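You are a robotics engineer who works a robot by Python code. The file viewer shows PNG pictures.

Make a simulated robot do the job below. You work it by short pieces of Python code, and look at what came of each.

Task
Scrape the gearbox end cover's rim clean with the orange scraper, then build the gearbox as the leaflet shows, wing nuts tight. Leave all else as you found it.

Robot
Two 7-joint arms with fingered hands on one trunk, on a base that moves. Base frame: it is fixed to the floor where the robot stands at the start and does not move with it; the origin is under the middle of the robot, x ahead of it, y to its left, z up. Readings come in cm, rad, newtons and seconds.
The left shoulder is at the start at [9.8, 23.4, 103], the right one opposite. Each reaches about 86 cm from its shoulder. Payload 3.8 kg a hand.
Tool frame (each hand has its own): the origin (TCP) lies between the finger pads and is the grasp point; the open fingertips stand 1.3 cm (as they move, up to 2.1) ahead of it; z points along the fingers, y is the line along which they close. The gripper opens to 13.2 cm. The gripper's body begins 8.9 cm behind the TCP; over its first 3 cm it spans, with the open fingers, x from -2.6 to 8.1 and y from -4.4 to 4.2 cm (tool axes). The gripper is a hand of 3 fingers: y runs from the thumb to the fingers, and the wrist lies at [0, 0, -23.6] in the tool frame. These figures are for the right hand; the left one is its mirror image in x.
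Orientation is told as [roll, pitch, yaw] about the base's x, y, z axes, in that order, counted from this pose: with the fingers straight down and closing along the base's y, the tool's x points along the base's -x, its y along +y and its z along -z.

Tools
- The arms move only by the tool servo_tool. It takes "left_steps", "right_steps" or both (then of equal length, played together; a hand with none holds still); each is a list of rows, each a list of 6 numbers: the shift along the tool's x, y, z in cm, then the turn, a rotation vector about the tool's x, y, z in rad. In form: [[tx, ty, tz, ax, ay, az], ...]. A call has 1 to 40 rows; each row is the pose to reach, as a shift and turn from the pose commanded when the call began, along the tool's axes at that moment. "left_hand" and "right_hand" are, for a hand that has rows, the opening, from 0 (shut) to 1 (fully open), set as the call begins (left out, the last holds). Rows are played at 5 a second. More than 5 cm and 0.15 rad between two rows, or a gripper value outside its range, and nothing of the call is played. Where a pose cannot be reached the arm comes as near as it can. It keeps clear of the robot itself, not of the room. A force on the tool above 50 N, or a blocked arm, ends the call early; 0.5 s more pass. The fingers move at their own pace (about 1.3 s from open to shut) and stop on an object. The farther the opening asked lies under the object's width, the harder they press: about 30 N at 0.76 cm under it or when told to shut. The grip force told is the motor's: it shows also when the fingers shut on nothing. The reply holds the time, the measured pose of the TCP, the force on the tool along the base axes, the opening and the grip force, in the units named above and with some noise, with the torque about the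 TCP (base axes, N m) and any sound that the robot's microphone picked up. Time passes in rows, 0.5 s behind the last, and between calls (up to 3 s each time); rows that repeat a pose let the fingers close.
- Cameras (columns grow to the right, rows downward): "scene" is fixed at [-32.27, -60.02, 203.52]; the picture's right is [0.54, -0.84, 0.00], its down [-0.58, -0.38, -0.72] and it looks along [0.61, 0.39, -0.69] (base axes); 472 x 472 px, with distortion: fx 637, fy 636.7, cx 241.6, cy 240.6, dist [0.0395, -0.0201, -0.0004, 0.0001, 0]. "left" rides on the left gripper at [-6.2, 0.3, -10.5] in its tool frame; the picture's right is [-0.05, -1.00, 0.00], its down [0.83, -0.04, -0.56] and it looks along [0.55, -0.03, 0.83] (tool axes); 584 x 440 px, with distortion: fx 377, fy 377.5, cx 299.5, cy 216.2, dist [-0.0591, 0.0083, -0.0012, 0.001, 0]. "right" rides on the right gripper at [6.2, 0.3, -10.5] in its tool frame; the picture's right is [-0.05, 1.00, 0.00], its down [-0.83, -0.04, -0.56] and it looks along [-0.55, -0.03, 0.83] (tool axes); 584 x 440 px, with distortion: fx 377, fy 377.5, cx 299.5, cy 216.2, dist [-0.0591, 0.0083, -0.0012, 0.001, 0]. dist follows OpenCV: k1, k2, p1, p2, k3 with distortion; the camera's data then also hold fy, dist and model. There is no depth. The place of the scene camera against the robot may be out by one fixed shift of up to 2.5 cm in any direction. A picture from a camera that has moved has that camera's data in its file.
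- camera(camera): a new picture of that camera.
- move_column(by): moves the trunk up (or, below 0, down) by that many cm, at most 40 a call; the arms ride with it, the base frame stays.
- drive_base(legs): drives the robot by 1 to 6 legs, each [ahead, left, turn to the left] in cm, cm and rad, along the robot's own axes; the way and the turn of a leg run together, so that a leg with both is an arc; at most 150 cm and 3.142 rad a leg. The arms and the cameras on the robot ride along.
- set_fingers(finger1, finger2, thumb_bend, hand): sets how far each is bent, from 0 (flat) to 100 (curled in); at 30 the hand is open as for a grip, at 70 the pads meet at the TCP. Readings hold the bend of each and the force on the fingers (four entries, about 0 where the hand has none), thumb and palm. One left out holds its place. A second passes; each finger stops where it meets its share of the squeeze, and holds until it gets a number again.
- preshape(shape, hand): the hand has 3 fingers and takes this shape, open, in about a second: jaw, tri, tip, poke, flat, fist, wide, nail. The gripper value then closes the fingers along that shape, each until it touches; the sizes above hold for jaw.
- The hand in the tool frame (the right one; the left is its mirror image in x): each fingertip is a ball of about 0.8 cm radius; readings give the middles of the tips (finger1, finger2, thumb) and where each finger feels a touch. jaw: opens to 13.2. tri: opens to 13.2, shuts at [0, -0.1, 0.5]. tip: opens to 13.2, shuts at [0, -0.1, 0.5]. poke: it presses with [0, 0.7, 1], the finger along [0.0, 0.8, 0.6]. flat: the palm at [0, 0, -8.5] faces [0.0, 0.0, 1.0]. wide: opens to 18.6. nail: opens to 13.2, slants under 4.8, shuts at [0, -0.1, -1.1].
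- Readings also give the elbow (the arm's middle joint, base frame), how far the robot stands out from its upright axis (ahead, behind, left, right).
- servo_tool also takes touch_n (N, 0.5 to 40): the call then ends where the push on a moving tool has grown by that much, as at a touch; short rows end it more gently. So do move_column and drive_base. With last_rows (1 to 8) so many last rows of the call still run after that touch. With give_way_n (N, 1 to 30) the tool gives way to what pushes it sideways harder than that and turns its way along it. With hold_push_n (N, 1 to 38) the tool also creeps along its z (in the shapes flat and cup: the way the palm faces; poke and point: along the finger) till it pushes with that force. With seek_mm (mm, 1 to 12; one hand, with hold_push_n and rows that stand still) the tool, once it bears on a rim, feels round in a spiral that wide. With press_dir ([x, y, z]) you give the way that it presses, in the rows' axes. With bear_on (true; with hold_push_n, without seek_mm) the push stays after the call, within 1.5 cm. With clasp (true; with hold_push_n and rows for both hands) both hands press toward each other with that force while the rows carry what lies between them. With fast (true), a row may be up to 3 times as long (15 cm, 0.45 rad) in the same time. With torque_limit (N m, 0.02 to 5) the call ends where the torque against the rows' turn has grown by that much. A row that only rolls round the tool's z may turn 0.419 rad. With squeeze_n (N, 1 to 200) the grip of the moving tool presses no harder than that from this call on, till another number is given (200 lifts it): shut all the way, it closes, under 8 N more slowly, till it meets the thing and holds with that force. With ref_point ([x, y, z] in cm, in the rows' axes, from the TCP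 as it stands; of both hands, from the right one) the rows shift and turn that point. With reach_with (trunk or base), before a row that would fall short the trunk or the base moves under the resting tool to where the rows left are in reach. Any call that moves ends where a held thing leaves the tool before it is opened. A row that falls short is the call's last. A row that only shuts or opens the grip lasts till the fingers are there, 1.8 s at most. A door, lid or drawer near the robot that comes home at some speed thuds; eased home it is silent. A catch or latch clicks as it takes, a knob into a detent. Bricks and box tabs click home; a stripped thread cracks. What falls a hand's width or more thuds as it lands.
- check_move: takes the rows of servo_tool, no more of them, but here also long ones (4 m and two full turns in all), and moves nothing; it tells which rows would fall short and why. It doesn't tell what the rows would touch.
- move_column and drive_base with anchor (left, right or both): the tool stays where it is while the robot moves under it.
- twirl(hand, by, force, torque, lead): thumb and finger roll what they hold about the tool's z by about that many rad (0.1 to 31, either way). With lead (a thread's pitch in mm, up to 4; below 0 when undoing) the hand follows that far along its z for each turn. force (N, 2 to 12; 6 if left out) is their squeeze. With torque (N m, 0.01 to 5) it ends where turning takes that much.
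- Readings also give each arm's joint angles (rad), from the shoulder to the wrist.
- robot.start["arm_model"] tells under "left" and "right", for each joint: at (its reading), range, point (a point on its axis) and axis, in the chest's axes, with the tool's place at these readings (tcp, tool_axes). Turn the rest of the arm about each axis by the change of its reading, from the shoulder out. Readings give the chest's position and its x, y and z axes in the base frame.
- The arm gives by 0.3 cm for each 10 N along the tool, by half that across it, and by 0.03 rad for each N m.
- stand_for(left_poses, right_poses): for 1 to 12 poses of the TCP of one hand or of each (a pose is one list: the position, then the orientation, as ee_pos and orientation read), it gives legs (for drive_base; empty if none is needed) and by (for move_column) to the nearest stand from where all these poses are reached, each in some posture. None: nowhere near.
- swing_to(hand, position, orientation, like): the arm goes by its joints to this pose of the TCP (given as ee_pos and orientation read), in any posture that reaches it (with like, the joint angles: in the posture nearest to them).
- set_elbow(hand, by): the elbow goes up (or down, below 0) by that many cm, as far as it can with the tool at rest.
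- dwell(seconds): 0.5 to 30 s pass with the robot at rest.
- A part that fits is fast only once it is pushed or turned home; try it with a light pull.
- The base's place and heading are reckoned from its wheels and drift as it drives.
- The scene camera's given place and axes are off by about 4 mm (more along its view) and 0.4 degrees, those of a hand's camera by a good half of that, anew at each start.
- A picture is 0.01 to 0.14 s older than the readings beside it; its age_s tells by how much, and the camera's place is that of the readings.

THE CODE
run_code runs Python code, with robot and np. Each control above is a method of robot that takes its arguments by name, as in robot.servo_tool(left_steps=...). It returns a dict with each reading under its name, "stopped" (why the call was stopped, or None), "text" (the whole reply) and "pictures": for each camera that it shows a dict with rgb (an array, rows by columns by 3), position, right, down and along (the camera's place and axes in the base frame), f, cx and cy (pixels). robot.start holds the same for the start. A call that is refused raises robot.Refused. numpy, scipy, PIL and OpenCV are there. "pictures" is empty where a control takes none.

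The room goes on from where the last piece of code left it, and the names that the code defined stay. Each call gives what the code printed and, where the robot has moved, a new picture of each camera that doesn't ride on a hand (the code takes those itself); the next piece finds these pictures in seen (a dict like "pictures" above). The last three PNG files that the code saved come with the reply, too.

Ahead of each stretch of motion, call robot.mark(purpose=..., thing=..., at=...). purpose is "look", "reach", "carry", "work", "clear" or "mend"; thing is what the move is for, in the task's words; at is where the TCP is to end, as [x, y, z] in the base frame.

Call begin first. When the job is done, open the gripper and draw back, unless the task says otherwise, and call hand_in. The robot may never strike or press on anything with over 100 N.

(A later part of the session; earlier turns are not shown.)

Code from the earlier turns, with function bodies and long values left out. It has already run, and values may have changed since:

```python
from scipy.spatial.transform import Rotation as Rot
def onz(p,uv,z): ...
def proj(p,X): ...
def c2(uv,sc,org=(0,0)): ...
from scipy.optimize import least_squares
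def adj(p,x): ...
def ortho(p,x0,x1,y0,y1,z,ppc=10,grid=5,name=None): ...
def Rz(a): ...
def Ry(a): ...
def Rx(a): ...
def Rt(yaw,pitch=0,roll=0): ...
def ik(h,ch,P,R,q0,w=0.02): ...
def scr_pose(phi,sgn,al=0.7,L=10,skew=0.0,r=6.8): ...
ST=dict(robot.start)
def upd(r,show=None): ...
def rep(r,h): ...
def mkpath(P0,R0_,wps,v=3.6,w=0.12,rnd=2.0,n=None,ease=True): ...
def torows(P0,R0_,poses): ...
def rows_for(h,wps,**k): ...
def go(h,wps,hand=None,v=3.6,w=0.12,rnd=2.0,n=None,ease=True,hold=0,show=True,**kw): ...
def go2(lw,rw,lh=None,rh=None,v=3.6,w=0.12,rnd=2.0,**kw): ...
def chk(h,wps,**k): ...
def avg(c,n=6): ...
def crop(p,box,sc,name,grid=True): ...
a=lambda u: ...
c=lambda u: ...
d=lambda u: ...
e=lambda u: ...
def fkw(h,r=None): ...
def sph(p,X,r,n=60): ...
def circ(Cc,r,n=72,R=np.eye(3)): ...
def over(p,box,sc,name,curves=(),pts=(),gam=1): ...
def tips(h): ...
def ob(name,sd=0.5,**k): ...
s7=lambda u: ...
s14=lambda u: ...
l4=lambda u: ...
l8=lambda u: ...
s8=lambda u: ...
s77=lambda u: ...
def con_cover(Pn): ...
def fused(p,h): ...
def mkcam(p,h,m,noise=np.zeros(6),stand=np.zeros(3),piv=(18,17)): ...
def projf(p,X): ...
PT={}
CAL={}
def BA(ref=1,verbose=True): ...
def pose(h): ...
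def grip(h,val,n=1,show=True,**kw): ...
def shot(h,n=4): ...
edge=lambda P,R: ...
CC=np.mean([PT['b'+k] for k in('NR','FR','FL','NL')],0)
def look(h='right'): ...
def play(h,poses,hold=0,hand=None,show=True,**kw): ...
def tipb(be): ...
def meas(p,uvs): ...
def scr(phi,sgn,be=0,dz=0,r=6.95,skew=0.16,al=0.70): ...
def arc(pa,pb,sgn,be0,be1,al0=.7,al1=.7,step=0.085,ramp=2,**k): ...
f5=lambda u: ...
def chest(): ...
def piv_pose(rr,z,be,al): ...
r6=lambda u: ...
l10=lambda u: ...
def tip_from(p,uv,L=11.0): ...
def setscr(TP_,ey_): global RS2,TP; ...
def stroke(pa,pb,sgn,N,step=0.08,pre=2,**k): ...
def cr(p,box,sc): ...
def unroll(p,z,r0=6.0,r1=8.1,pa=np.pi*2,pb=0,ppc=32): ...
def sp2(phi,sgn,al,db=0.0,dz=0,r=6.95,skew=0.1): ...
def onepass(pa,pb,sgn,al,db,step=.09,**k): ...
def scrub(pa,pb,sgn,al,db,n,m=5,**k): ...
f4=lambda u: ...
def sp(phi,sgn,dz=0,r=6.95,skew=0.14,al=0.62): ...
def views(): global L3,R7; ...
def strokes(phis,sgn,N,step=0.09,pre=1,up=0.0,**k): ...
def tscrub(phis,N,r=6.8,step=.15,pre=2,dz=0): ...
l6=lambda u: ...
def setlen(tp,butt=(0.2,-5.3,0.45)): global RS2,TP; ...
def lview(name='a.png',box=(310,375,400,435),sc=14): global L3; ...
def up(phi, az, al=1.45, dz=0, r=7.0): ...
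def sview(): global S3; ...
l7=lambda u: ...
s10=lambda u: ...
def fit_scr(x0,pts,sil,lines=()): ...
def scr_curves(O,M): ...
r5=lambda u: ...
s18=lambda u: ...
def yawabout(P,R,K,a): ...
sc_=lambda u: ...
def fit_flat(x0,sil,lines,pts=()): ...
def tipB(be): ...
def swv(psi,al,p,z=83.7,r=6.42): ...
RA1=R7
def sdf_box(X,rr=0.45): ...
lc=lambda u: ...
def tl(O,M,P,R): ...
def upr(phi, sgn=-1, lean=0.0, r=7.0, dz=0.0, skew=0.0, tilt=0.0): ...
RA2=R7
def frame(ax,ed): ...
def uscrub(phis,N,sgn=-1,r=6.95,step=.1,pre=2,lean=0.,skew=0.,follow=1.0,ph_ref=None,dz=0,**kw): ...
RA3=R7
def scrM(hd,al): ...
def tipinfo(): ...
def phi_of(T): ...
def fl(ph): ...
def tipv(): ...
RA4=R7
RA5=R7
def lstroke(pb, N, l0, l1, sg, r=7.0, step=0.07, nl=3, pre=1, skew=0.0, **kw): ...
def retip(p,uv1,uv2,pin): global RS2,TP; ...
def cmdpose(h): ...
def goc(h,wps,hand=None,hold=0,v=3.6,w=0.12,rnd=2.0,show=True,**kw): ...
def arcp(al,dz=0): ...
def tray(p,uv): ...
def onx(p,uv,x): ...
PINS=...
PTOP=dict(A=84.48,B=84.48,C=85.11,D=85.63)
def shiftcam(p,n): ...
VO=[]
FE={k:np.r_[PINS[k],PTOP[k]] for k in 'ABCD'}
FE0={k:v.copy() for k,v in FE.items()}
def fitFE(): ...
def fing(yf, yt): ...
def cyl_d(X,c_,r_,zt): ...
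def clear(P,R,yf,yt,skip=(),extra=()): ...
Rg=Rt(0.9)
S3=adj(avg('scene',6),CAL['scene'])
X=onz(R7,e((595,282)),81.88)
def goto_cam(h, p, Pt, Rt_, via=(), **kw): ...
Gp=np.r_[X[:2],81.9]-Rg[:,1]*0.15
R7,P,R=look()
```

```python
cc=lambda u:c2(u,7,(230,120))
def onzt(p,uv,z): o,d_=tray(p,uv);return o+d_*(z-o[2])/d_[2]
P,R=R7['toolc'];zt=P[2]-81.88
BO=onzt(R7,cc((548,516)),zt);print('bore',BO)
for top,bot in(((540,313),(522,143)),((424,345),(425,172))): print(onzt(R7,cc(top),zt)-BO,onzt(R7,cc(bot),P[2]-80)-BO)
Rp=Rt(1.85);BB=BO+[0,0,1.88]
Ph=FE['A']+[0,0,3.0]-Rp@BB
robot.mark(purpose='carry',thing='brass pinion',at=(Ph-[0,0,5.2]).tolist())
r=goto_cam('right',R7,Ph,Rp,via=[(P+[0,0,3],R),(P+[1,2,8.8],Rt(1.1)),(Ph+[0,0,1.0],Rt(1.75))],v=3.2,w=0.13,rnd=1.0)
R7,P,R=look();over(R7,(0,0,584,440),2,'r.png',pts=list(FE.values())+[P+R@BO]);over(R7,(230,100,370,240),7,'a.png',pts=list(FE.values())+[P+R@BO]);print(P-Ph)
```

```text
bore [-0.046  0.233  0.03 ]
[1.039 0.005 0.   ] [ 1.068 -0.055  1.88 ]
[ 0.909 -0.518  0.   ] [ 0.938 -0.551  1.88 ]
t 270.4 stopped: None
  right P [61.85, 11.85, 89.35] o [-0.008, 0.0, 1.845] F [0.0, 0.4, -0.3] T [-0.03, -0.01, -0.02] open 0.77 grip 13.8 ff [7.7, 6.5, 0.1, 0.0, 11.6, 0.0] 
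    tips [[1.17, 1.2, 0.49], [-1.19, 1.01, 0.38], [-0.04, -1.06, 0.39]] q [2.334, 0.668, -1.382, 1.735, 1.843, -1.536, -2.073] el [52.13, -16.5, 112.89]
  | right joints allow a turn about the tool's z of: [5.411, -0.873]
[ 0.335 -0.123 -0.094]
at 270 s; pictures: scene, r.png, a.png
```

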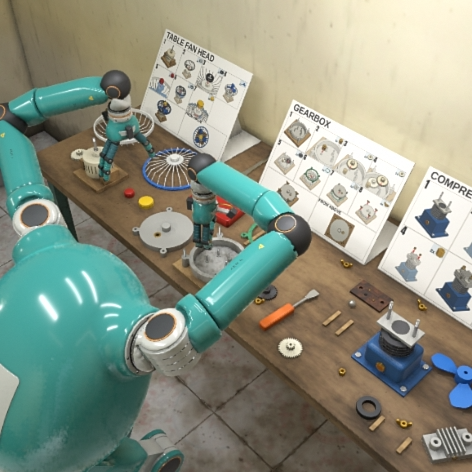

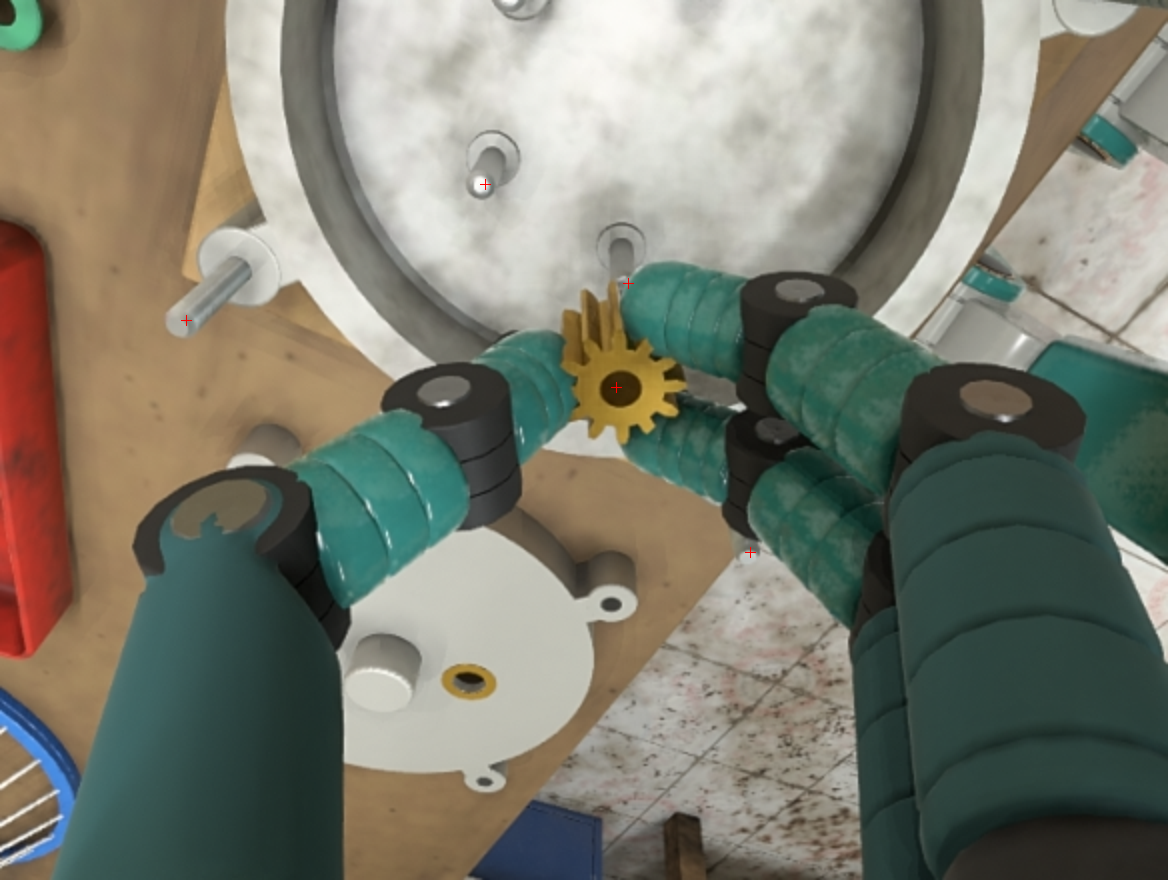

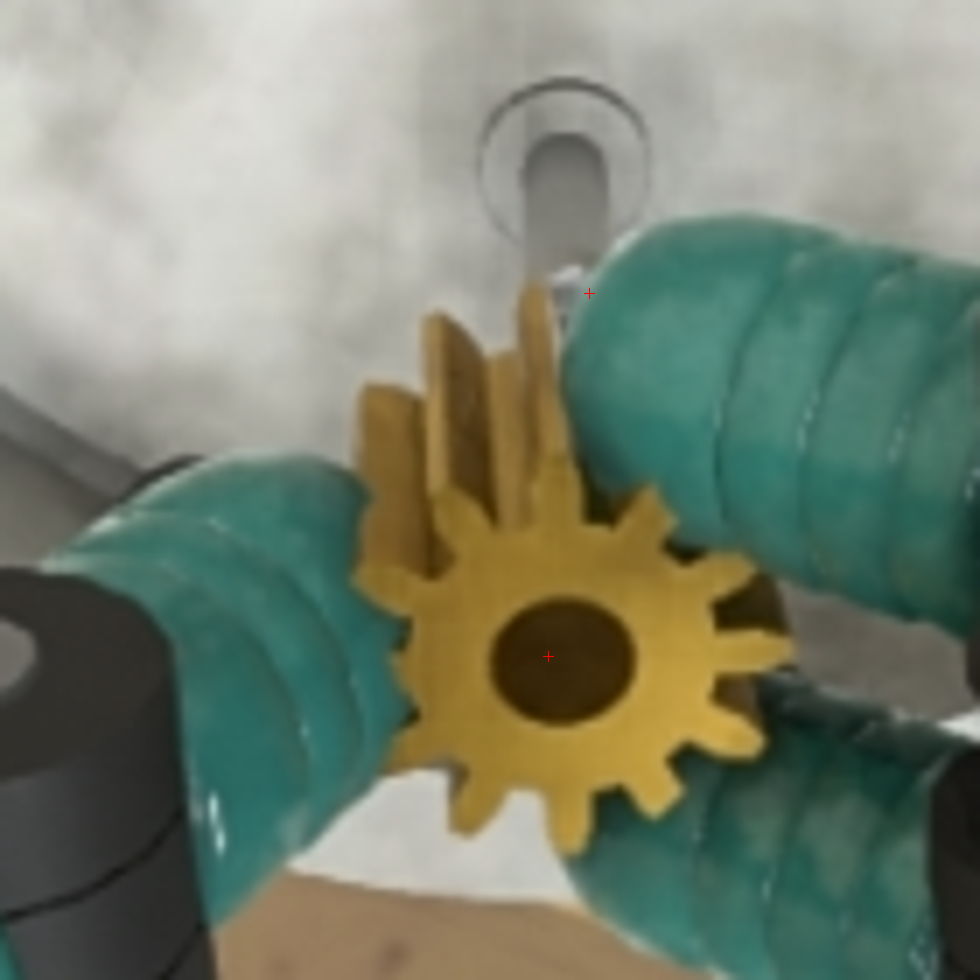

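```python
FE['A0']=np.r_[FE['A'][:2],82.27];FE0['A0']=FE['A0'].copy()
def pnp(p,obs,sd=.4,show=True):
    def f(n):
        q=shiftcam(p,n);return np.r_[n/([.12,.12,.06]+[.002]*3),np.concatenate([(projf(q,FE[k])-uv)/sd for k,uv in obs.items()])]
    s=least_squares(f,np.zeros(6))
    if show: print('pnp',s.x.round(3),'res px',(s.fun[6:]*sd).round(1))
    return shiftcam(p,s.x)
cc=lambda u:c2(u,7,(230,100))
BO=onzt(R7,cc((563,661)),0.03);BB=BO+[0.02,-0.02,1.88];print(BO)
Q=pnp(R7,dict(A=cc((568,297)),A0=cc((564,170)),B=e((482,185)),sFL=e((178,320))))
P,R=Q['toolc'];print('bore bottom - pin',P+R@BB-FE['A'])
Pt=FE['A']+[0,0,0.35]-Rp@BB
r=goto_cam('right',Q,Pt,Rp,v=1.2,hand=0.0,squeeze_n=20)
R7,P,R=look();over(R7,(0,0,584,440),2,'r.png',pts=list(FE.values())+[P+R@BO]);print(P-Pt)
```

```text
[-0.076  0.301  0.03 ]
pnp [-0.111 -0.026 -0.047 -0.001 -0.     0.003] res px [ 0.4 -0.   0.3 -0.3 -1.1 -0.   0.5  0.2]
bore bottom - pin [ 0.193 -0.15   2.858]
t 271.8 stopped: None
  right P [61.41, 12.06, 86.9] o [0.001, -0.005, 1.846] F [-0.5, -0.9, -0.6] T [0.0, -0.03, 0.01] open 0.77 grip 19.7 ff [16.3, 12.4, 0.0, 0.1, 16.4, 0.0] 
    tips [[1.17, 1.2, 0.49], [-1.21, 0.72, 0.28], [0.03, -1.08, 0.36]] q [2.295, 0.654, -1.41, 1.751, 1.812, -1.497, -2.059] el [52.48, -16.38, 111.87]
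  | right joints allow a turn about the tool's z of: [5.411, -0.873]
[-0.092  0.154  0.192]
at 272 s; pictures: scene, r.png
```

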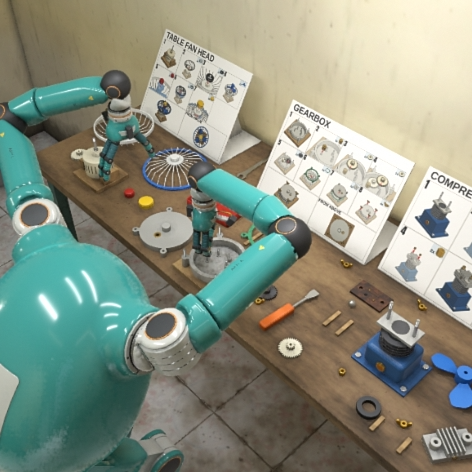

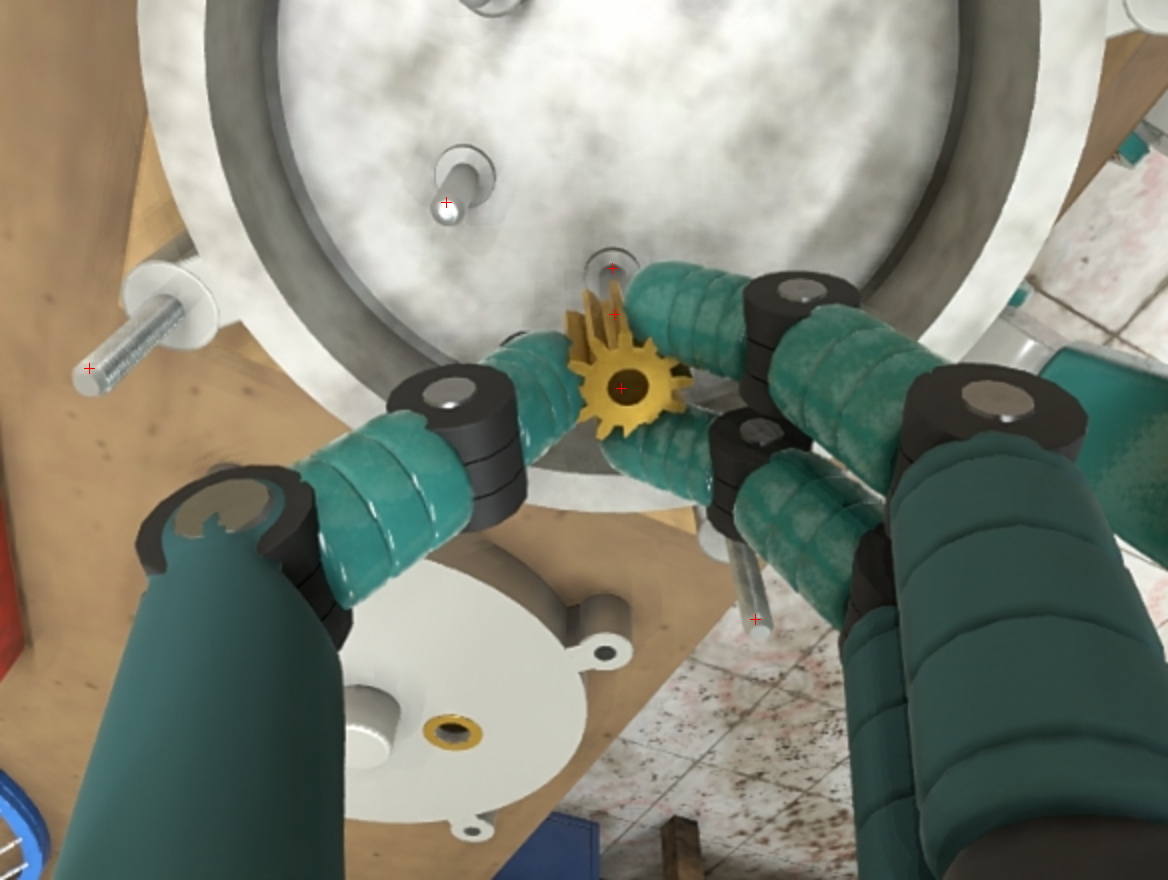

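```python
Q=pnp(R7,dict(A0=e((612,273)),B=e((447,211)),sFL=e((89,381)),sNL=e((761,633))))
P,R=Q['toolc'];BO=onzt(R7,e((628,387)),0.03);print(BO)
over(Q,(260,110,360,230),8,'a.png',[circ(P+R@BO,.33),circ(P+R@BO,1.05),circ(P+R@(BO+[0,0,1.88]),1.05),circ(FE['A0'],.6)],pts=[FE['A']])
print('bore top - pin',P+R@BO-FE['A'])
```

```text
pnp [ 0.078 -0.075 -0.204 -0.     0.    -0.002] res px [ 1.3  1.3  0.2 -0.1 -0.6  0.  -0.7 -1.3]
[-0.054  0.424  0.03 ]
bore top - pin [-0.152  0.041  2.218]
at 272 s; pictures: a.png
```

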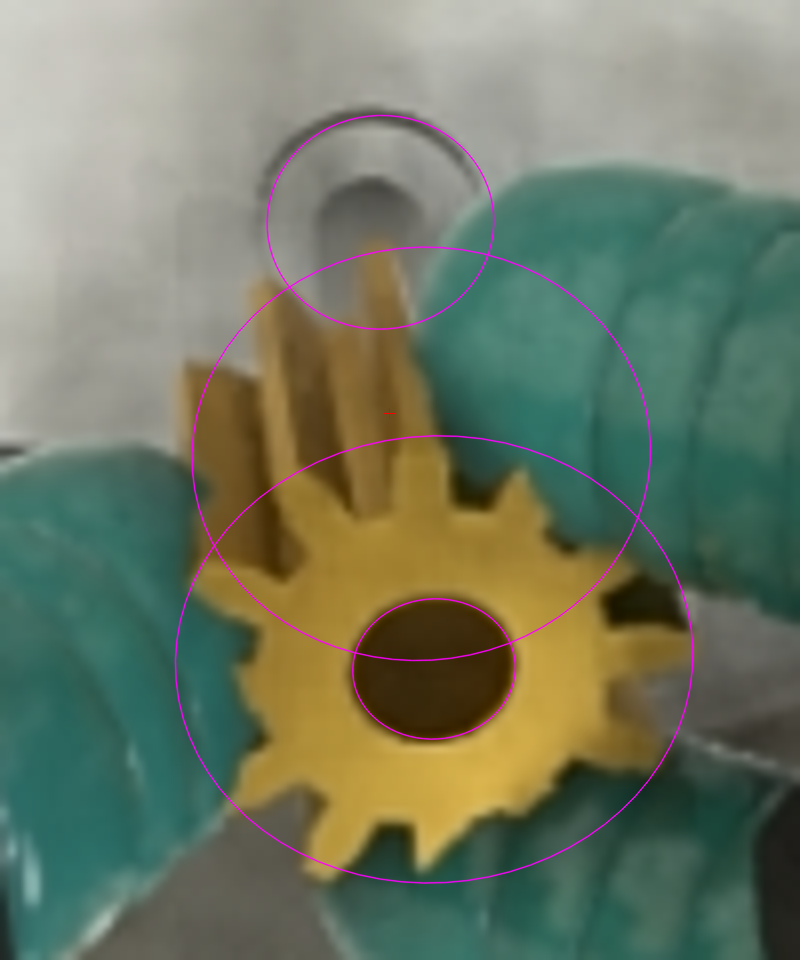

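```python
cc=lambda u:c2(u,8,(260,110))
P,R=Q['toolc'];pa_=onzt(Q,cc((371,224)),P[2]-82.27);print('pin in tool',pa_)
bb=np.mean([onzt(Q,cc(b_),1.91)-(onzt(Q,cc(t_),0.03)-BO) for t_,b_ in(((420,445),(378,243)),((290,478),(263,287)))],0);print('bore bottom',bb)
d_=pa_-bb;d_[2]=0;dzz=P[2]-1.91-82.27
rows=[[d_[0],d_[1],0.15,0,0,0]]+[[d_[0],d_[1]-0.05*min(1,z/1.5),z,0,0,0] for z in np.arange(0.45,dzz+0.45,0.3)]
robot.mark(purpose='work',thing='brass pinion',at=(P-[0,0,dzz]).tolist())
r=upd(robot.servo_tool(right_steps=rows,touch_n=6),'right')
R7,P,R=look();print(P[2]-1.91);crop(R7,(230,100,370,240),7,'a.png');print([l for l in r['text'].split('\n') if 'sound' in l or 'hear' in l])
```

```text
pin in tool [0.05  0.237 4.528]
bore bottom [-0.021  0.291  1.91 ]
t 274.6 stopped: stopped in row 10 (right hand): the force on the tool changed by as much as was asked; the commanded pose now lies on the row's line, as far along as the tool got
  right P [61.72, 12.1, 84.25] o [0.003, -0.004, 1.843] F [1.3, 0.9, 1.7] T [-0.03, 0.0, 0.04] open 0.73 grip 19.6 ff [17.5, 12.6, 0.1, 0.1, 17.7, 0.1] 
    tips [[1.17, 1.2, 0.49], [-1.19, 0.72, 0.44], [0.03, -1.08, 0.36]] q [2.257, 0.641, -1.438, 1.758, 1.766, -1.461, -2.051] el [52.85, -16.46, 110.69]
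  | right joints allow a turn about the tool's z of: [5.585, -0.873]
  | stopped in row 10 (right hand): the force on the tool changed by as much as was asked; the commanded pose now lies on the row's line, as far along as the tool got
82.38328612282127
[]
at 275 s; pictures: scene, a.png
```

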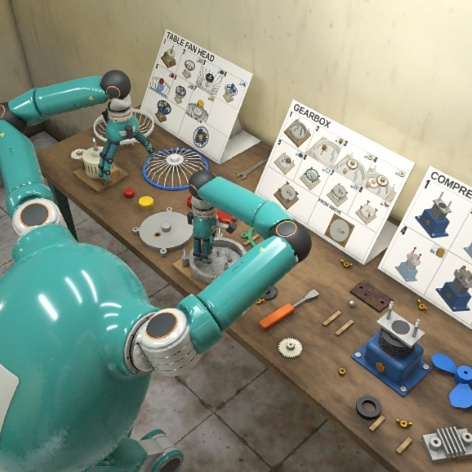

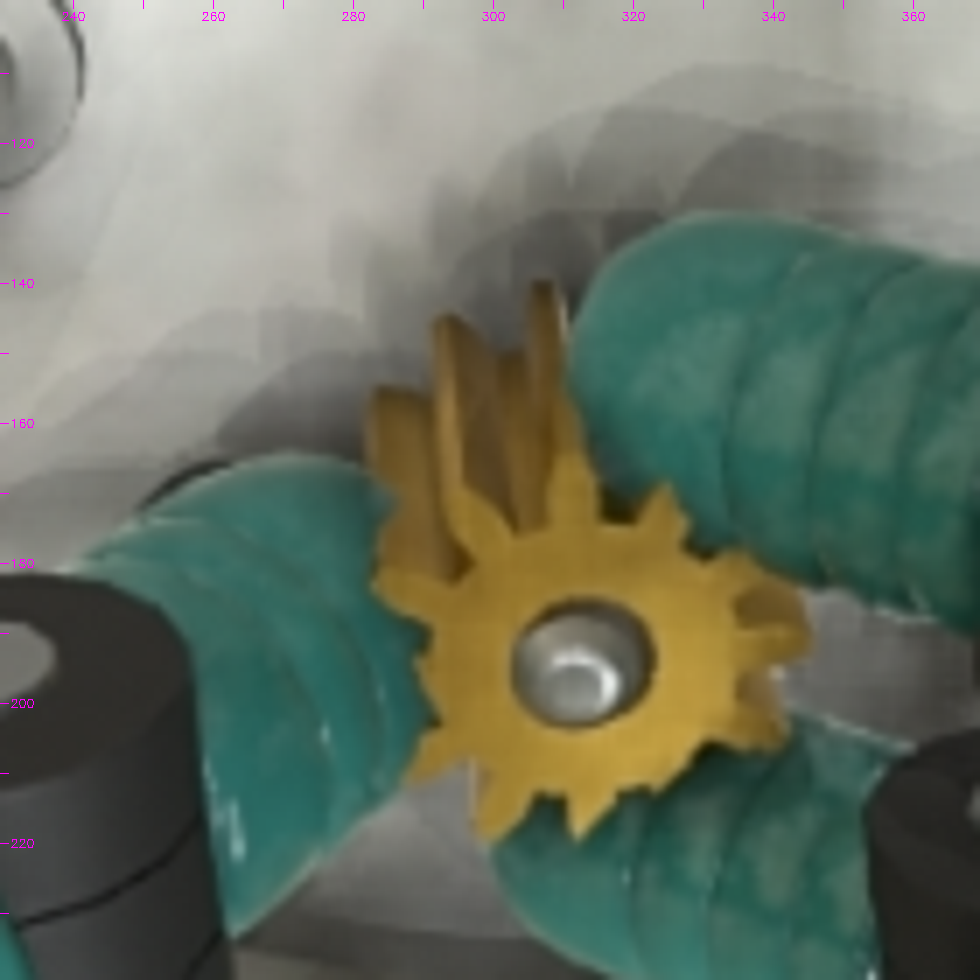

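```python
exA=[(FE['A'],1.05,84.2)]
for ps in np.arange(-3.1,3.2,0.3):
    R=Rt(ps);o_=[]
    for k,zt,ex,sk in(('B',84.2,exA,'AB'),('C',85.05,exA+[(FE['B'],1.05,84.2)],'ABC')):
        P=np.r_[FE[k][:2],zt]-R@[0,0.25,0];o_.append((clear(P,R,1.1,1.1,list(sk)+['A0'],ex),clear(P,R,2.0,2.0,list(sk)+['A0'],ex)))
    print('%.1f'%ps,[[(u,float(v)) for u,v in w] for w in o_])
S3=adj(avg('scene',16),CAL['scene'])
print(onz(S3,c2((265,346),11,(55,120)),81.88),onz(S3,c2((590,850),9,(225,250)),81.88))
Wg2=onz(S3,c2((265,346),11,(55,120)),81.88)
ortho(S3,55,100,45,95,80.5,ppc=18,name='o.png')
print(pose('left'),ST['left_joint angles'])
```

```text
-3.1 [[('C', 0.4), ('C', -0.03)], [('x1', 0.35), ('x1', -0.33)]]
-2.8 [[('C', -0.12), ('C', -0.69)], [('x1', 0.49), ('x1', -0.07)]]
-2.5 [[('C', -0.03), ('C', -0.15)], [('wall', 0.63), ('wall', 0.04)]]
-2.2 [[('x0', -0.1), ('x0', -0.65)], [('wall', 0.74), ('wall', 0.15)]]
-1.9 [[('x0', -0.18), ('x0', -0.8)], [('wall', 0.64), ('wall', 0.04)]]
-1.6 [[('x0', 0.04), ('wall', -0.42)], [('D', 0.44), ('wall', 0.03)]]
-1.3 [[('wall', 0.09), ('wall', -0.44)], [('D', -0.03), ('D', -0.57)]]
-1.0 [[('wall', 0.19), ('wall', -0.33)], [('D', 0.13), ('D', -0.25)]]
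-0.7 [[('wall', 0.1), ('wall', -0.44)], [('x1', 0.35), ('x1', -0.23)]]
-0.4 [[('wall', 0.09), ('wall', -0.43)], [('x1', 0.52), ('x1', -0.15)]]
-0.1 [[('C', -0.33), ('C', -0.78)], [('x1', 0.84), ('x1', 0.22)]]
0.2 [[('C', -0.13), ('C', -0.37)], [('x1', 0.69), ('x1', 0.04)]]
0.5 [[('x0', -0.12), ('x0', -0.6)], [('x1', 0.43), ('x1', -0.23)]]
0.8 [[('x0', -0.02), ('x0', -0.62)], [('x1', 0.32), ('x1', -0.15)]]
1.1 [[('x0', 0.34), ('x0', -0.21)], [('x1', 0.37), ('wall', -0.12)]]
1.4 [[('x0', 0.13), ('x0', -0.47)], [('D', 0.09), ('D', -0.36)]]
1.7 [[('x0', -0.1), ('x0', -0.69)], [('D', 0.29), ('D', -0.21)]]
2.0 [[('x0', -0.08), ('wall', -0.62)], [('D', 0.55), ('D', 0.12)]]
2.3 [[('wall', -0.05), ('wall', -0.62)], [('D', 0.12), ('D', -0.41)]]
2.6 [[('C', -0.17), ('wall', -0.51)], [('D', 0.21), ('D', -0.05)]]
2.9 [[('C', 0.07), ('C', -0.51)], [('x1', 0.4), ('x1', -0.23)]]
3.2 [[('C', 0.36), ('C', -0.08)], [('x1', 0.35), ('x1', -0.33)]]
[80.334 75.264 81.88 ] [ 49.502 -20.209  81.88 ]
(array([ 66.107,  40.049, 100.229]), array([[-0.318, -0.948, -0.001],
       [-0.948,  0.318,  0.004],
       [-0.003,  0.002, -1.   ]])) [2.292, 1.752, -1.241, 1.998, -1.11, 1.859, 0.744]
at 275 s; pictures: o.png
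```

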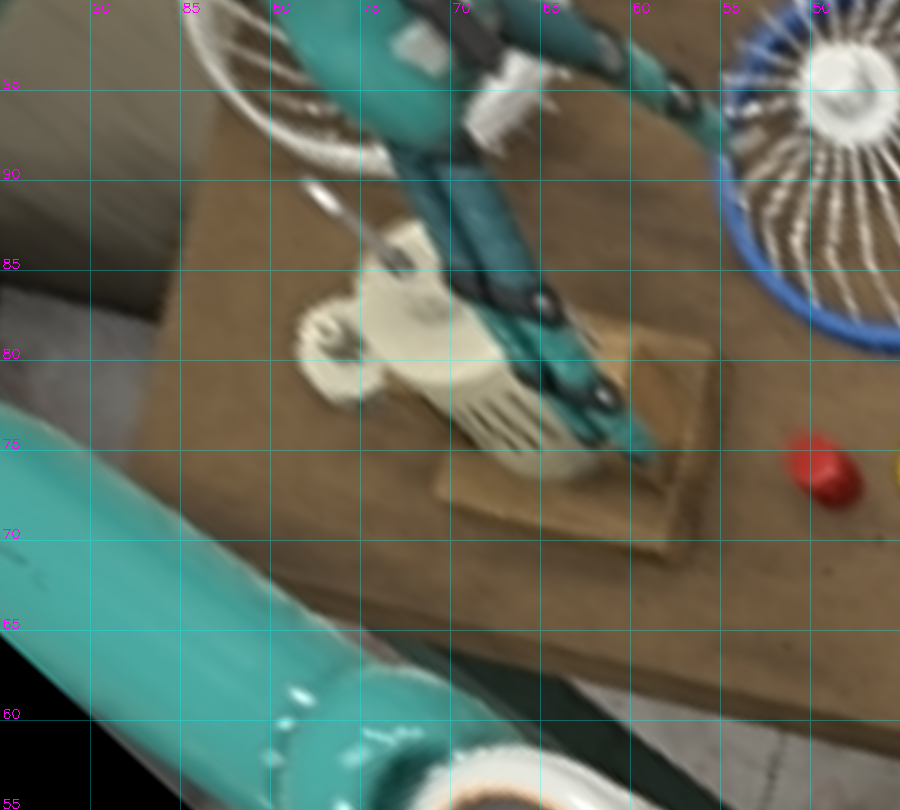

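```python
P,R=pose('right')
robot.mark(purpose='clear',thing='brass pinion',at=(P+[0,0,5]).tolist())
r=goc('right',[(P+[0,0,0.05],R)],hand=0.17,hold=0,show=False) if 0 else None
rows=[[0]*6,[0,0,-0.1,0,0,0],[0,0,-1.0,0,0,0],[0,0,-2.6,0,0,0],[0,0,-4.2,0,0,0],[0,0,-5.2,0,0,0]]
r=upd(robot.servo_tool(right_steps=rows,right_hand=0.17),'right')
R7,P,R=look();over(R7,(200,60,400,260),5,'a.png',[circ(np.r_[FE['A'][:2],84.15],1.05),circ(np.r_[FE['A'][:2],82.27],1.05)],pts=[FE['A'],FE['B']])
Wg1=np.array([49.5,-20.2,81.88]);PL,RL=pose('left')
lw=[(np.array([70,60,102.]),Rt(1.25)),(Wg2+[-0.5,0.5,17],Rt(1.25)),(Wg2+[0,0,6.5],Rt(1.25))]
rw=[(np.array([57,0,90.5]),Rt(1.2)),(Wg1+[0.5,2,7],Rt(0.1)),(Wg1+[0,0,4.5],Rt(-0.1))]
chk('left',lw);chk('right',rw)
q=np.array(ST['left_joint angles'])
for ps in(2.0,1.1,-0.1): print(ps,ik('left',chest(),np.r_[FE['C'][:2],86],Rt(ps),q))
```

```text
t 277.1 stopped: None
  right P [61.57, 11.9, 89.52] o [0.003, -0.005, 1.843] F [0.2, -0.7, 0.0] T [0.01, -0.04, 0.0] open 2.39 grip 0.1 ff [0.1, 0.0, 0.0, 0.1, 0.0, 0.0] 
    tips [[1.25, 1.94, 0.44], [-1.19, 1.95, 0.47], [-0.01, -1.97, 0.43]] q [2.318, 0.665, -1.368, 1.733, 1.845, -1.548, -2.07] el [52.18, -16.38, 112.85]
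  | right joints allow a turn about the tool's z of: [5.411, -0.873]
every row is in reach
left fingertips at the last pose, as now bent (base frame): [[73.6, 78.7, 87.9], [72.8, 76.4, 87.9], [87.4, 72.9, 88.0]]
every row is in reach
right fingertips at the last pose, as now bent (base frame): [[48.7, -18.2, 86.1], [51.1, -18.5, 86.1], [49.5, -22.3, 86.2]]
2.0 (array([ 2.257,  0.779, -1.444,  1.736, -1.346,  1.489,  2.095]), np.float64(4.2674634817816104e-05), array([ 64.531,  36.719, 111.406]))
1.1 (array([ 2.218,  0.773, -1.391,  1.736, -1.375,  1.528,  1.203]), np.float64(2.2891696768189713e-05), array([ 64.765,  36.761, 110.329]))
-0.1 (array([ 2.18 ,  0.765, -1.34 ,  1.735, -1.404,  1.567,  0.011]), np.float64(3.0058783524686578e-05), array([ 64.962,  36.765, 109.249]))
at 277 s; pictures: scene, a.png
```

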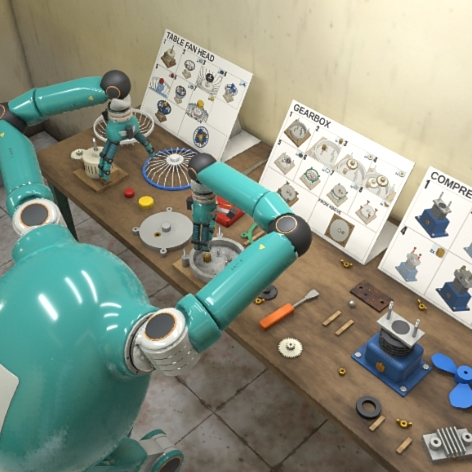

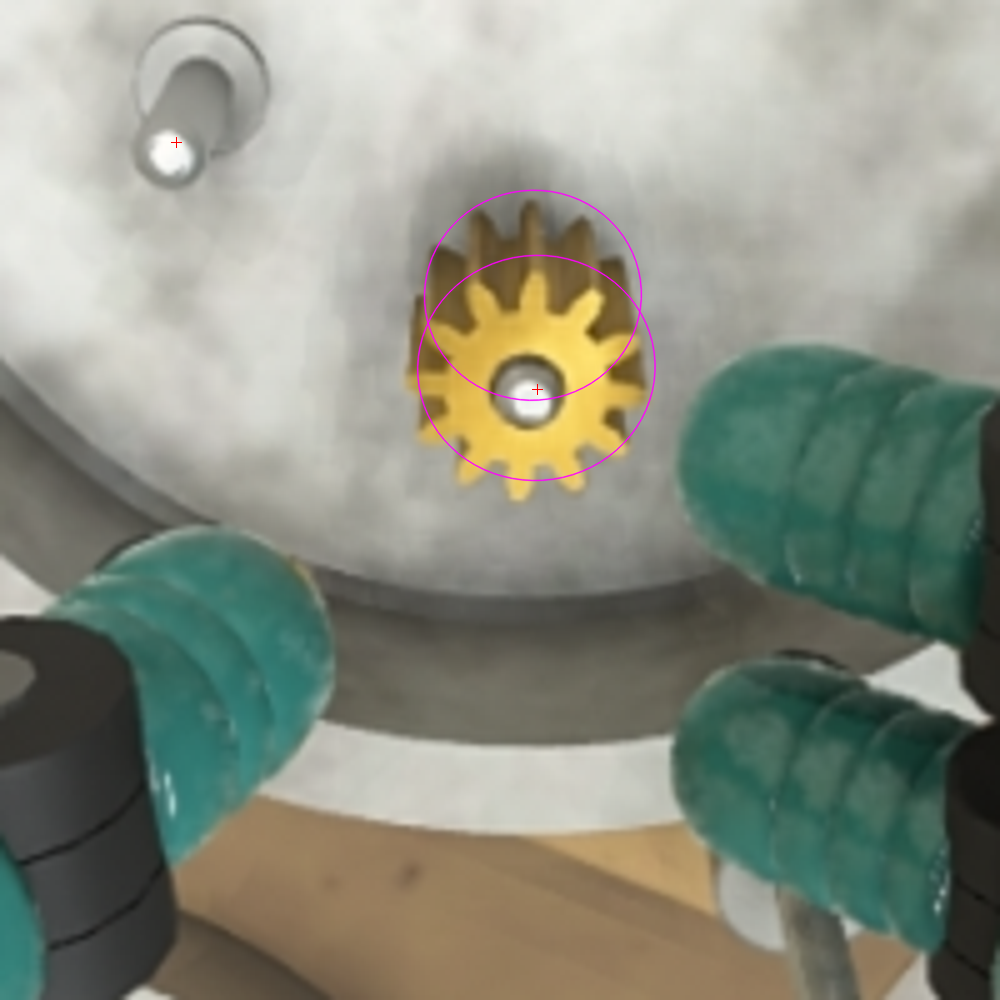

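```python
robot.mark(purpose='reach',thing='white gears',at=Wg1.tolist())
r=go2(lw,rw,lh=0.27,rh=0.27,v=3.8,w=0.13,rnd=2.0)
R7,P,R=look();over(R7,(0,0,584,440),2,'r.png',[circ(Wg1,1.05),circ(np.r_[Wg1[:2],80.6],2.85)])
L3=shot('left',8);over(L3,(0,0,584,440),2,'l.png',[circ(Wg2,1.05),circ(np.r_[Wg2[:2],80.6],2.85)])
```

```text
t 280.9 stopped: None
  left P [80.05, 75.19, 88.28] o [0.002, -0.004, 1.248] F [-0.5, -0.1, -0.3] T [-0.03, -0.01, -0.05] open 3.58 grip 0.1 ff [0.0, 0.0, 0.1, 0.1, 0.1, 0.1] 
    tips [[-1.15, 2.6, 0.54], [1.2, 2.58, 0.53], [-0.05, -2.72, 0.48]] q [1.82, 1.667, -1.351, 0.67, -1.358, 1.644, -0.646] el [52.86, 62.92, 108.99]
  right P [49.69, -20.1, 86.54] o [-0.002, 0.004, -0.092] F [0.2, -0.4, -0.1] T [0.01, 0.0, -0.01] open 3.7 grip 0.0 ff [0.1, 0.1, 0.0, 0.1, 0.1, 0.0] 
    tips [[1.22, 2.59, 0.45], [-1.21, 2.6, 0.5], [-0.02, -2.67, 0.38]] q [2.161, 1.763, -1.484, 2.299, 1.831, -1.473, -0.714] el [26.36, -38.64, 112.58]
  | left joints allow a turn about the tool's z of: [2.269, -3.665]
  | right joints allow a turn about the tool's z of: [3.665, -2.269]
at 281 s; pictures: scene, r.png, l.png
```

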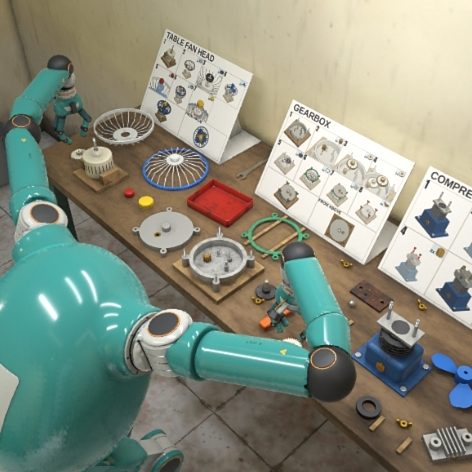

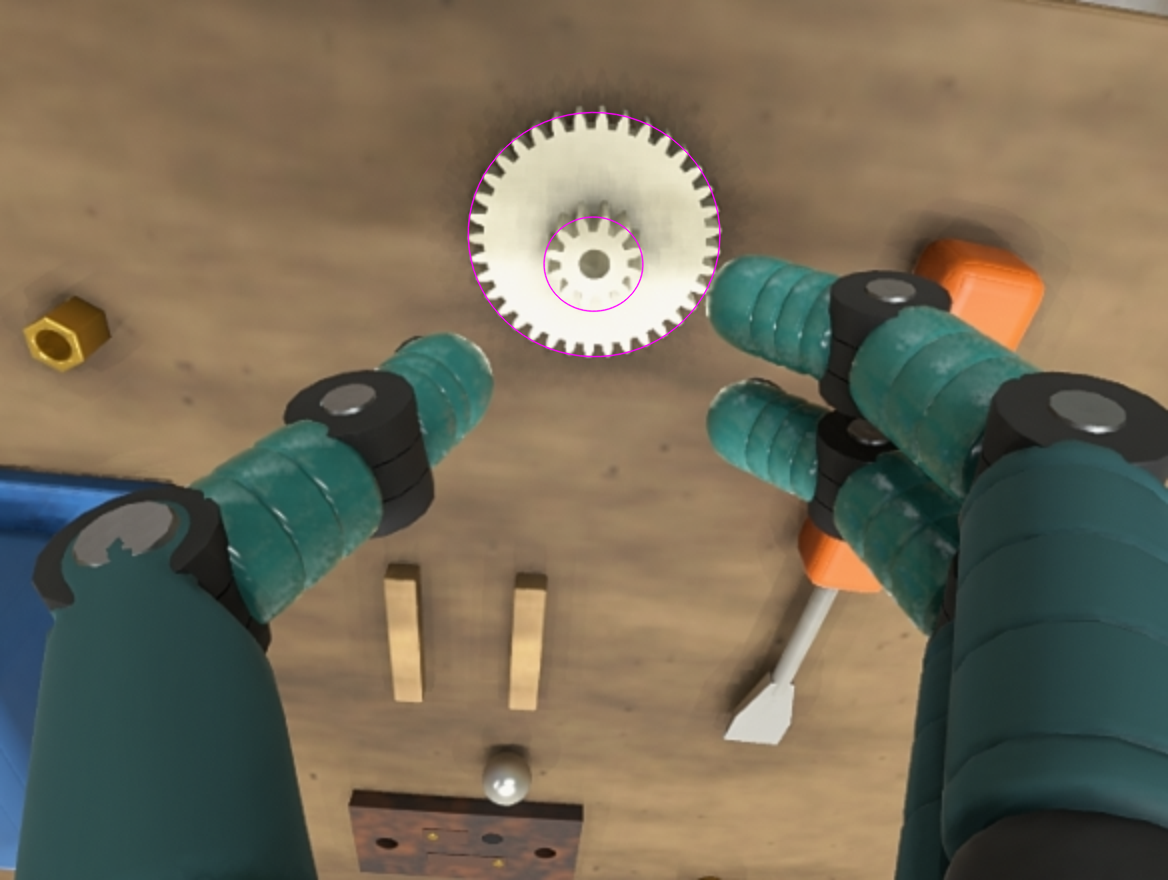

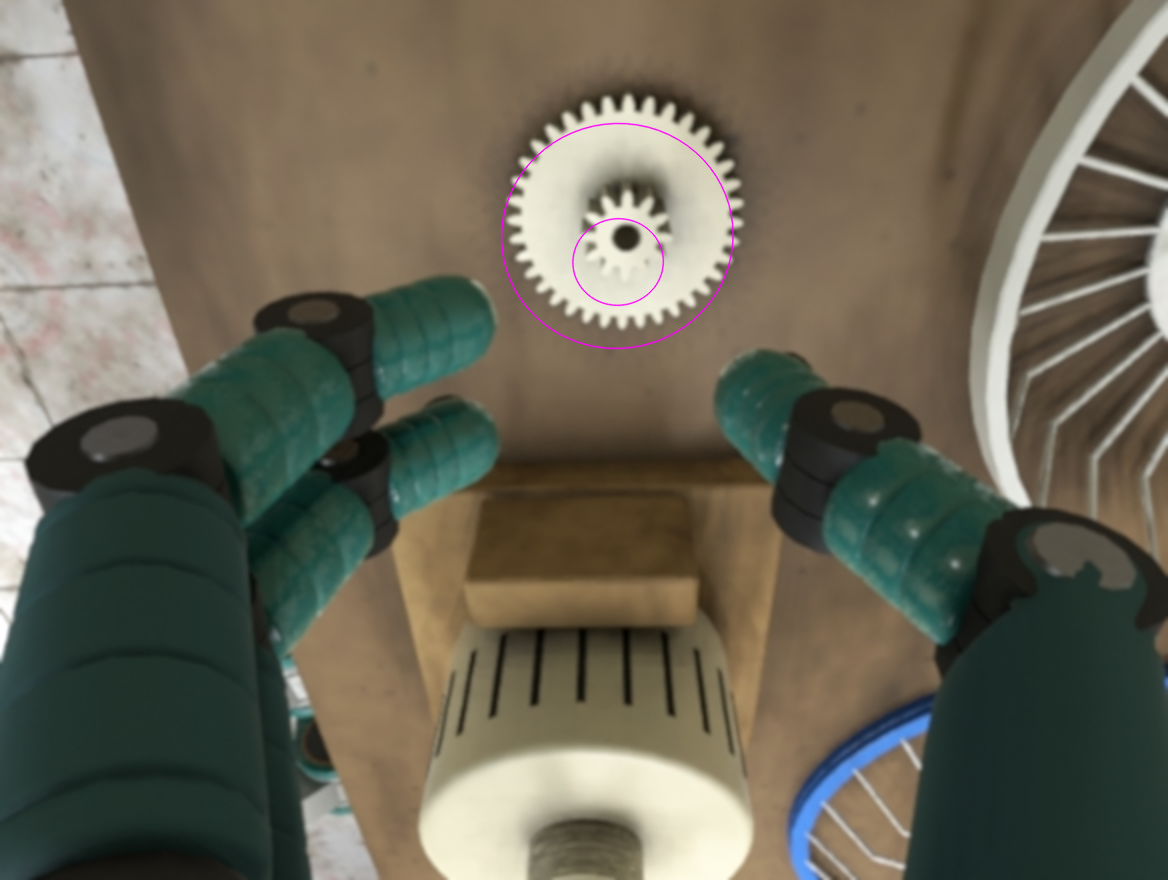

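```python
Wg1=onz(R7,e((594,264)),81.88);Wg2=onz(L3,e((626,237)),81.88);print(Wg1,Wg2)
def rows_cam(p,wps,**k):
    P,R=p['toolc'];return torows(P,R,mkpath(P,R,wps,**k))
def both(pl,lw,pr,rw,lh=None,rh=None,v=2.0,w=0.12,rnd=0.6,show='both',**kw):
    n=max(len(rows_cam(pl,lw,v=v,w=w,rnd=rnd)),len(rows_cam(pr,rw,v=v,w=w,rnd=rnd)))
    a_=dict(left_steps=rows_cam(pl,lw,v=v,w=w,rnd=rnd,n=n),right_steps=rows_cam(pr,rw,v=v,w=w,rnd=rnd,n=n))
    if lh is not None:a_['left_hand']=lh
    if rh is not None:a_['right_hand']=rh
    return upd(robot.servo_tool(**a_,**kw),show)
RLg,RRg=Rt(1.25),Rt(-0.1)
GL=np.r_[Wg2[:2],82.03]-0.25*RLg[:,1];GR=np.r_[Wg1[:2],82.03]-0.25*RRg[:,1]
r=both(L3,[(GL+[0,0,2],RLg),(GL,RLg)],R7,[(GR+[0,0,1.5],RRg),(GR,RRg)],lh=0.22,rh=0.22,v=1.5,touch_n=5)
R7,P,R=look();L3=shot('left',8);print(P-GR,L3['toolc'][0]-GL)
over(R7,(180,70,420,310),4,'r.png',[circ(Wg1,.33),circ(np.r_[Wg1[:2],80.65],2.85)]);over(L3,(180,70,420,310),4,'l.png',[circ(Wg2,.33),circ(np.r_[Wg2[:2],80.65],2.85)])
```

```text
[ 49.476 -20.174  81.88 ] [80.676 75.809 81.88 ]
t 284.0 stopped: None
  left P [81.14, 75.86, 82.17] o [-0.003, 0.003, 1.252] F [1.0, -0.3, -0.4] T [0.02, -0.02, 0.01] open 2.96 grip 0.0 ff [0.1, 0.1, 0.1, 0.0, 0.1, 0.0] 
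    tips [[-1.22, 2.2, 0.42], [1.22, 2.15, 0.54], [0.0, -2.29, 0.36]] q [1.67, 1.585, -1.344, 0.569, -1.269, 1.529, -0.7] el [54.57, 62.01, 106.3]
  right P [49.56, -20.68, 82.2] o [-0.002, 0.0, -0.098] F [-0.1, -0.4, 1.4] T [0.05, -0.02, -0.01] open 2.84 grip 0.1 ff [0.7, 1.9, 0.0, 0.0, 0.0, 0.1] 
    tips [[1.2, 2.22, 0.56], [-1.22, 2.23, 0.55], [-0.05, -2.28, 0.39]] q [2.143, 1.765, -1.627, 2.327, 1.719, -1.353, -0.703] el [26.39, -38.54, 112.17]
  | left joints allow a turn about the tool's z of: [2.269, -3.665]
  | right joints allow a turn about the tool's z of: [3.665, -2.269]
[-0.053 -0.191  0.12 ] [0.165 0.135 0.171]
at 284 s; pictures: scene, r.png, l.png
```

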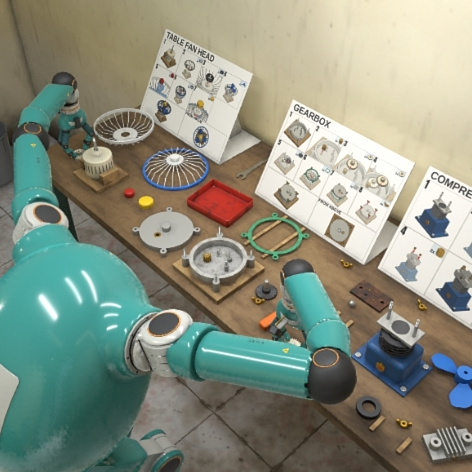

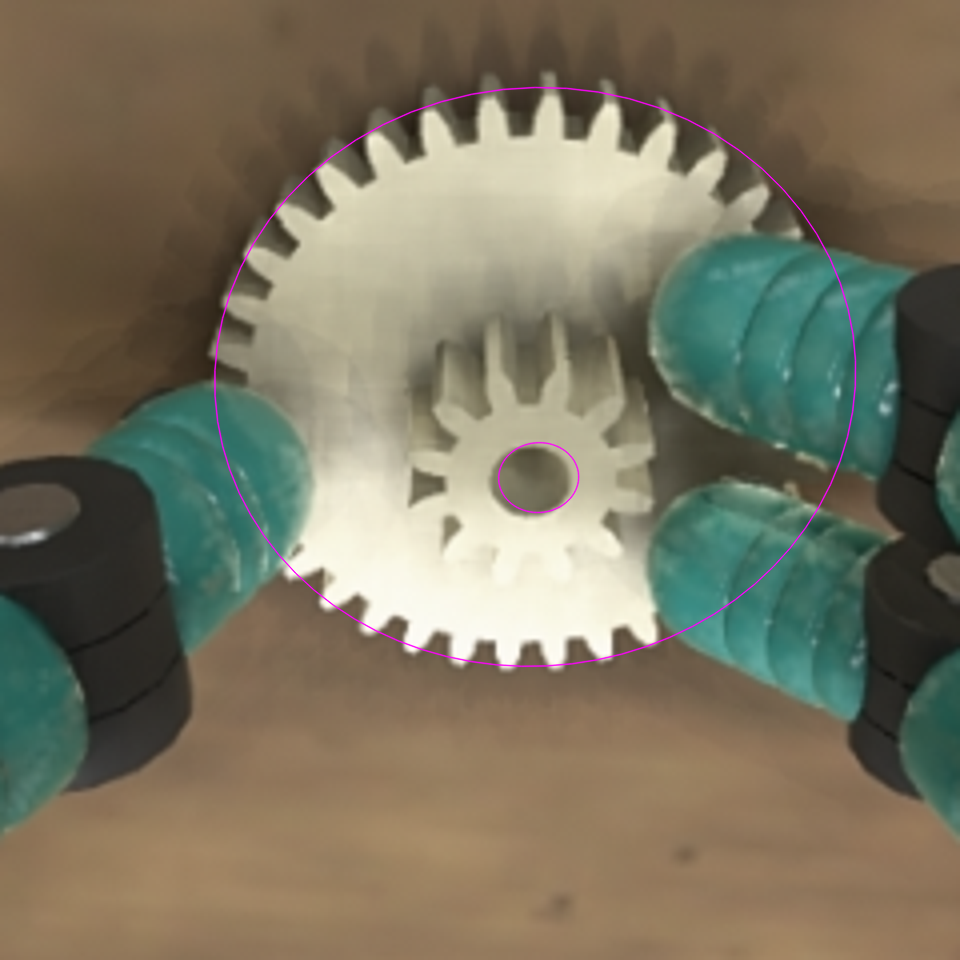

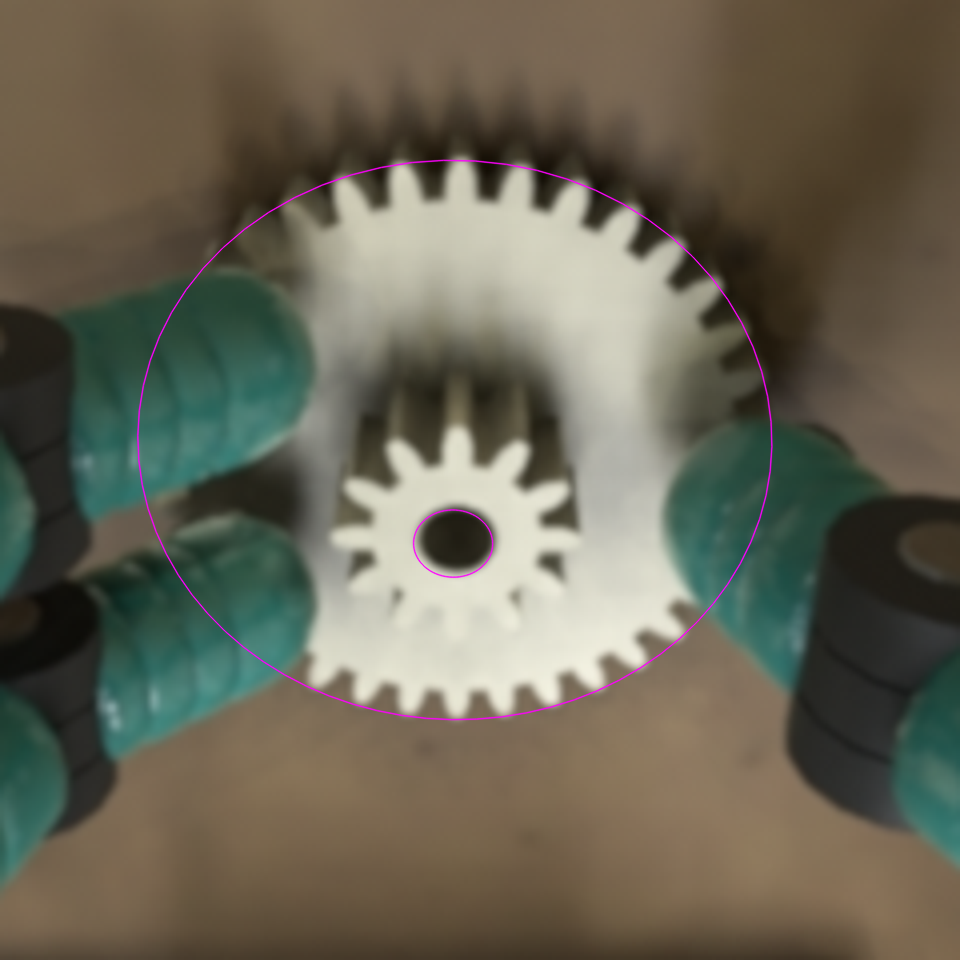

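```python
for nm,p,W,uv in(('R',R7,Wg1,(531,480)),('L',L3,Wg2,(456,541))):
    print(nm,onzt(p,c2(uv,4,(180,70)),p['toolc'][0][2]-81.88))
r=upd(robot.servo_tool(left_steps=[[0.1,0.1,0.08,0,0,0]]*7,right_steps=[[0,0.12,-0.04,0,0,0]]*7,left_hand=0.0,right_hand=0.0,squeeze_n=13),'both')
print(ST['left_touch'],ST['right_touch'])
R7,P,R=look();L3=shot('left',8)
crop(R7,(180,70,420,310),4,'r.png');crop(L3,(180,70,420,310),4,'l.png')
```

```text
R [-0.054  0.386  0.27 ]
L [0.153 0.339 0.321]
t 285.9 stopped: None
  left P [81.03, 75.78, 81.98] o [-0.003, 0.001, 1.254] F [-0.2, -0.3, 0.1] T [-0.02, 0.03, -0.01] open 0.91 grip 9.3 ff [2.2, 5.3, 0.0, 0.0, 6.9, 0.0] 
    tips [[-1.25, 0.45, 0.32], [1.17, 1.14, 0.57], [0.02, -1.39, 0.3]] q [1.663, 1.595, -1.342, 0.59, -1.265, 1.524, -0.689] el [53.97, 62.71, 106.32]
  right P [49.42, -20.46, 82.05] o [-0.002, 0.002, -0.098] F [0.0, -0.2, -0.1] T [-0.02, 0.01, 0.02] open 0.75 grip 9.4 ff [4.5, 3.9, 0.0, 0.0, 8.2, 0.0] 
    tips [[1.25, 1.1, 0.47], [-1.26, 1.07, 0.49], [0.03, -1.25, 0.38]] q [2.143, 1.759, -1.625, 2.325, 1.721, -1.354, -0.7] el [27.0, -38.78, 112.1]
  | left joints allow a turn about the tool's z of: [2.269, -3.665]
  | right joints allow a turn about the tool's z of: [3.665, -2.269]
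[[-0.59, 0.1, 0.4], [0.93, 0.73, 0.47], [0.21, -0.78, 0.39]] [[0.7, 0.68, 0.48], [-0.74, 0.58, 0.49], [-0.05, -0.57, 0.36]]
at 286 s; pictures: scene, r.png, l.png
```

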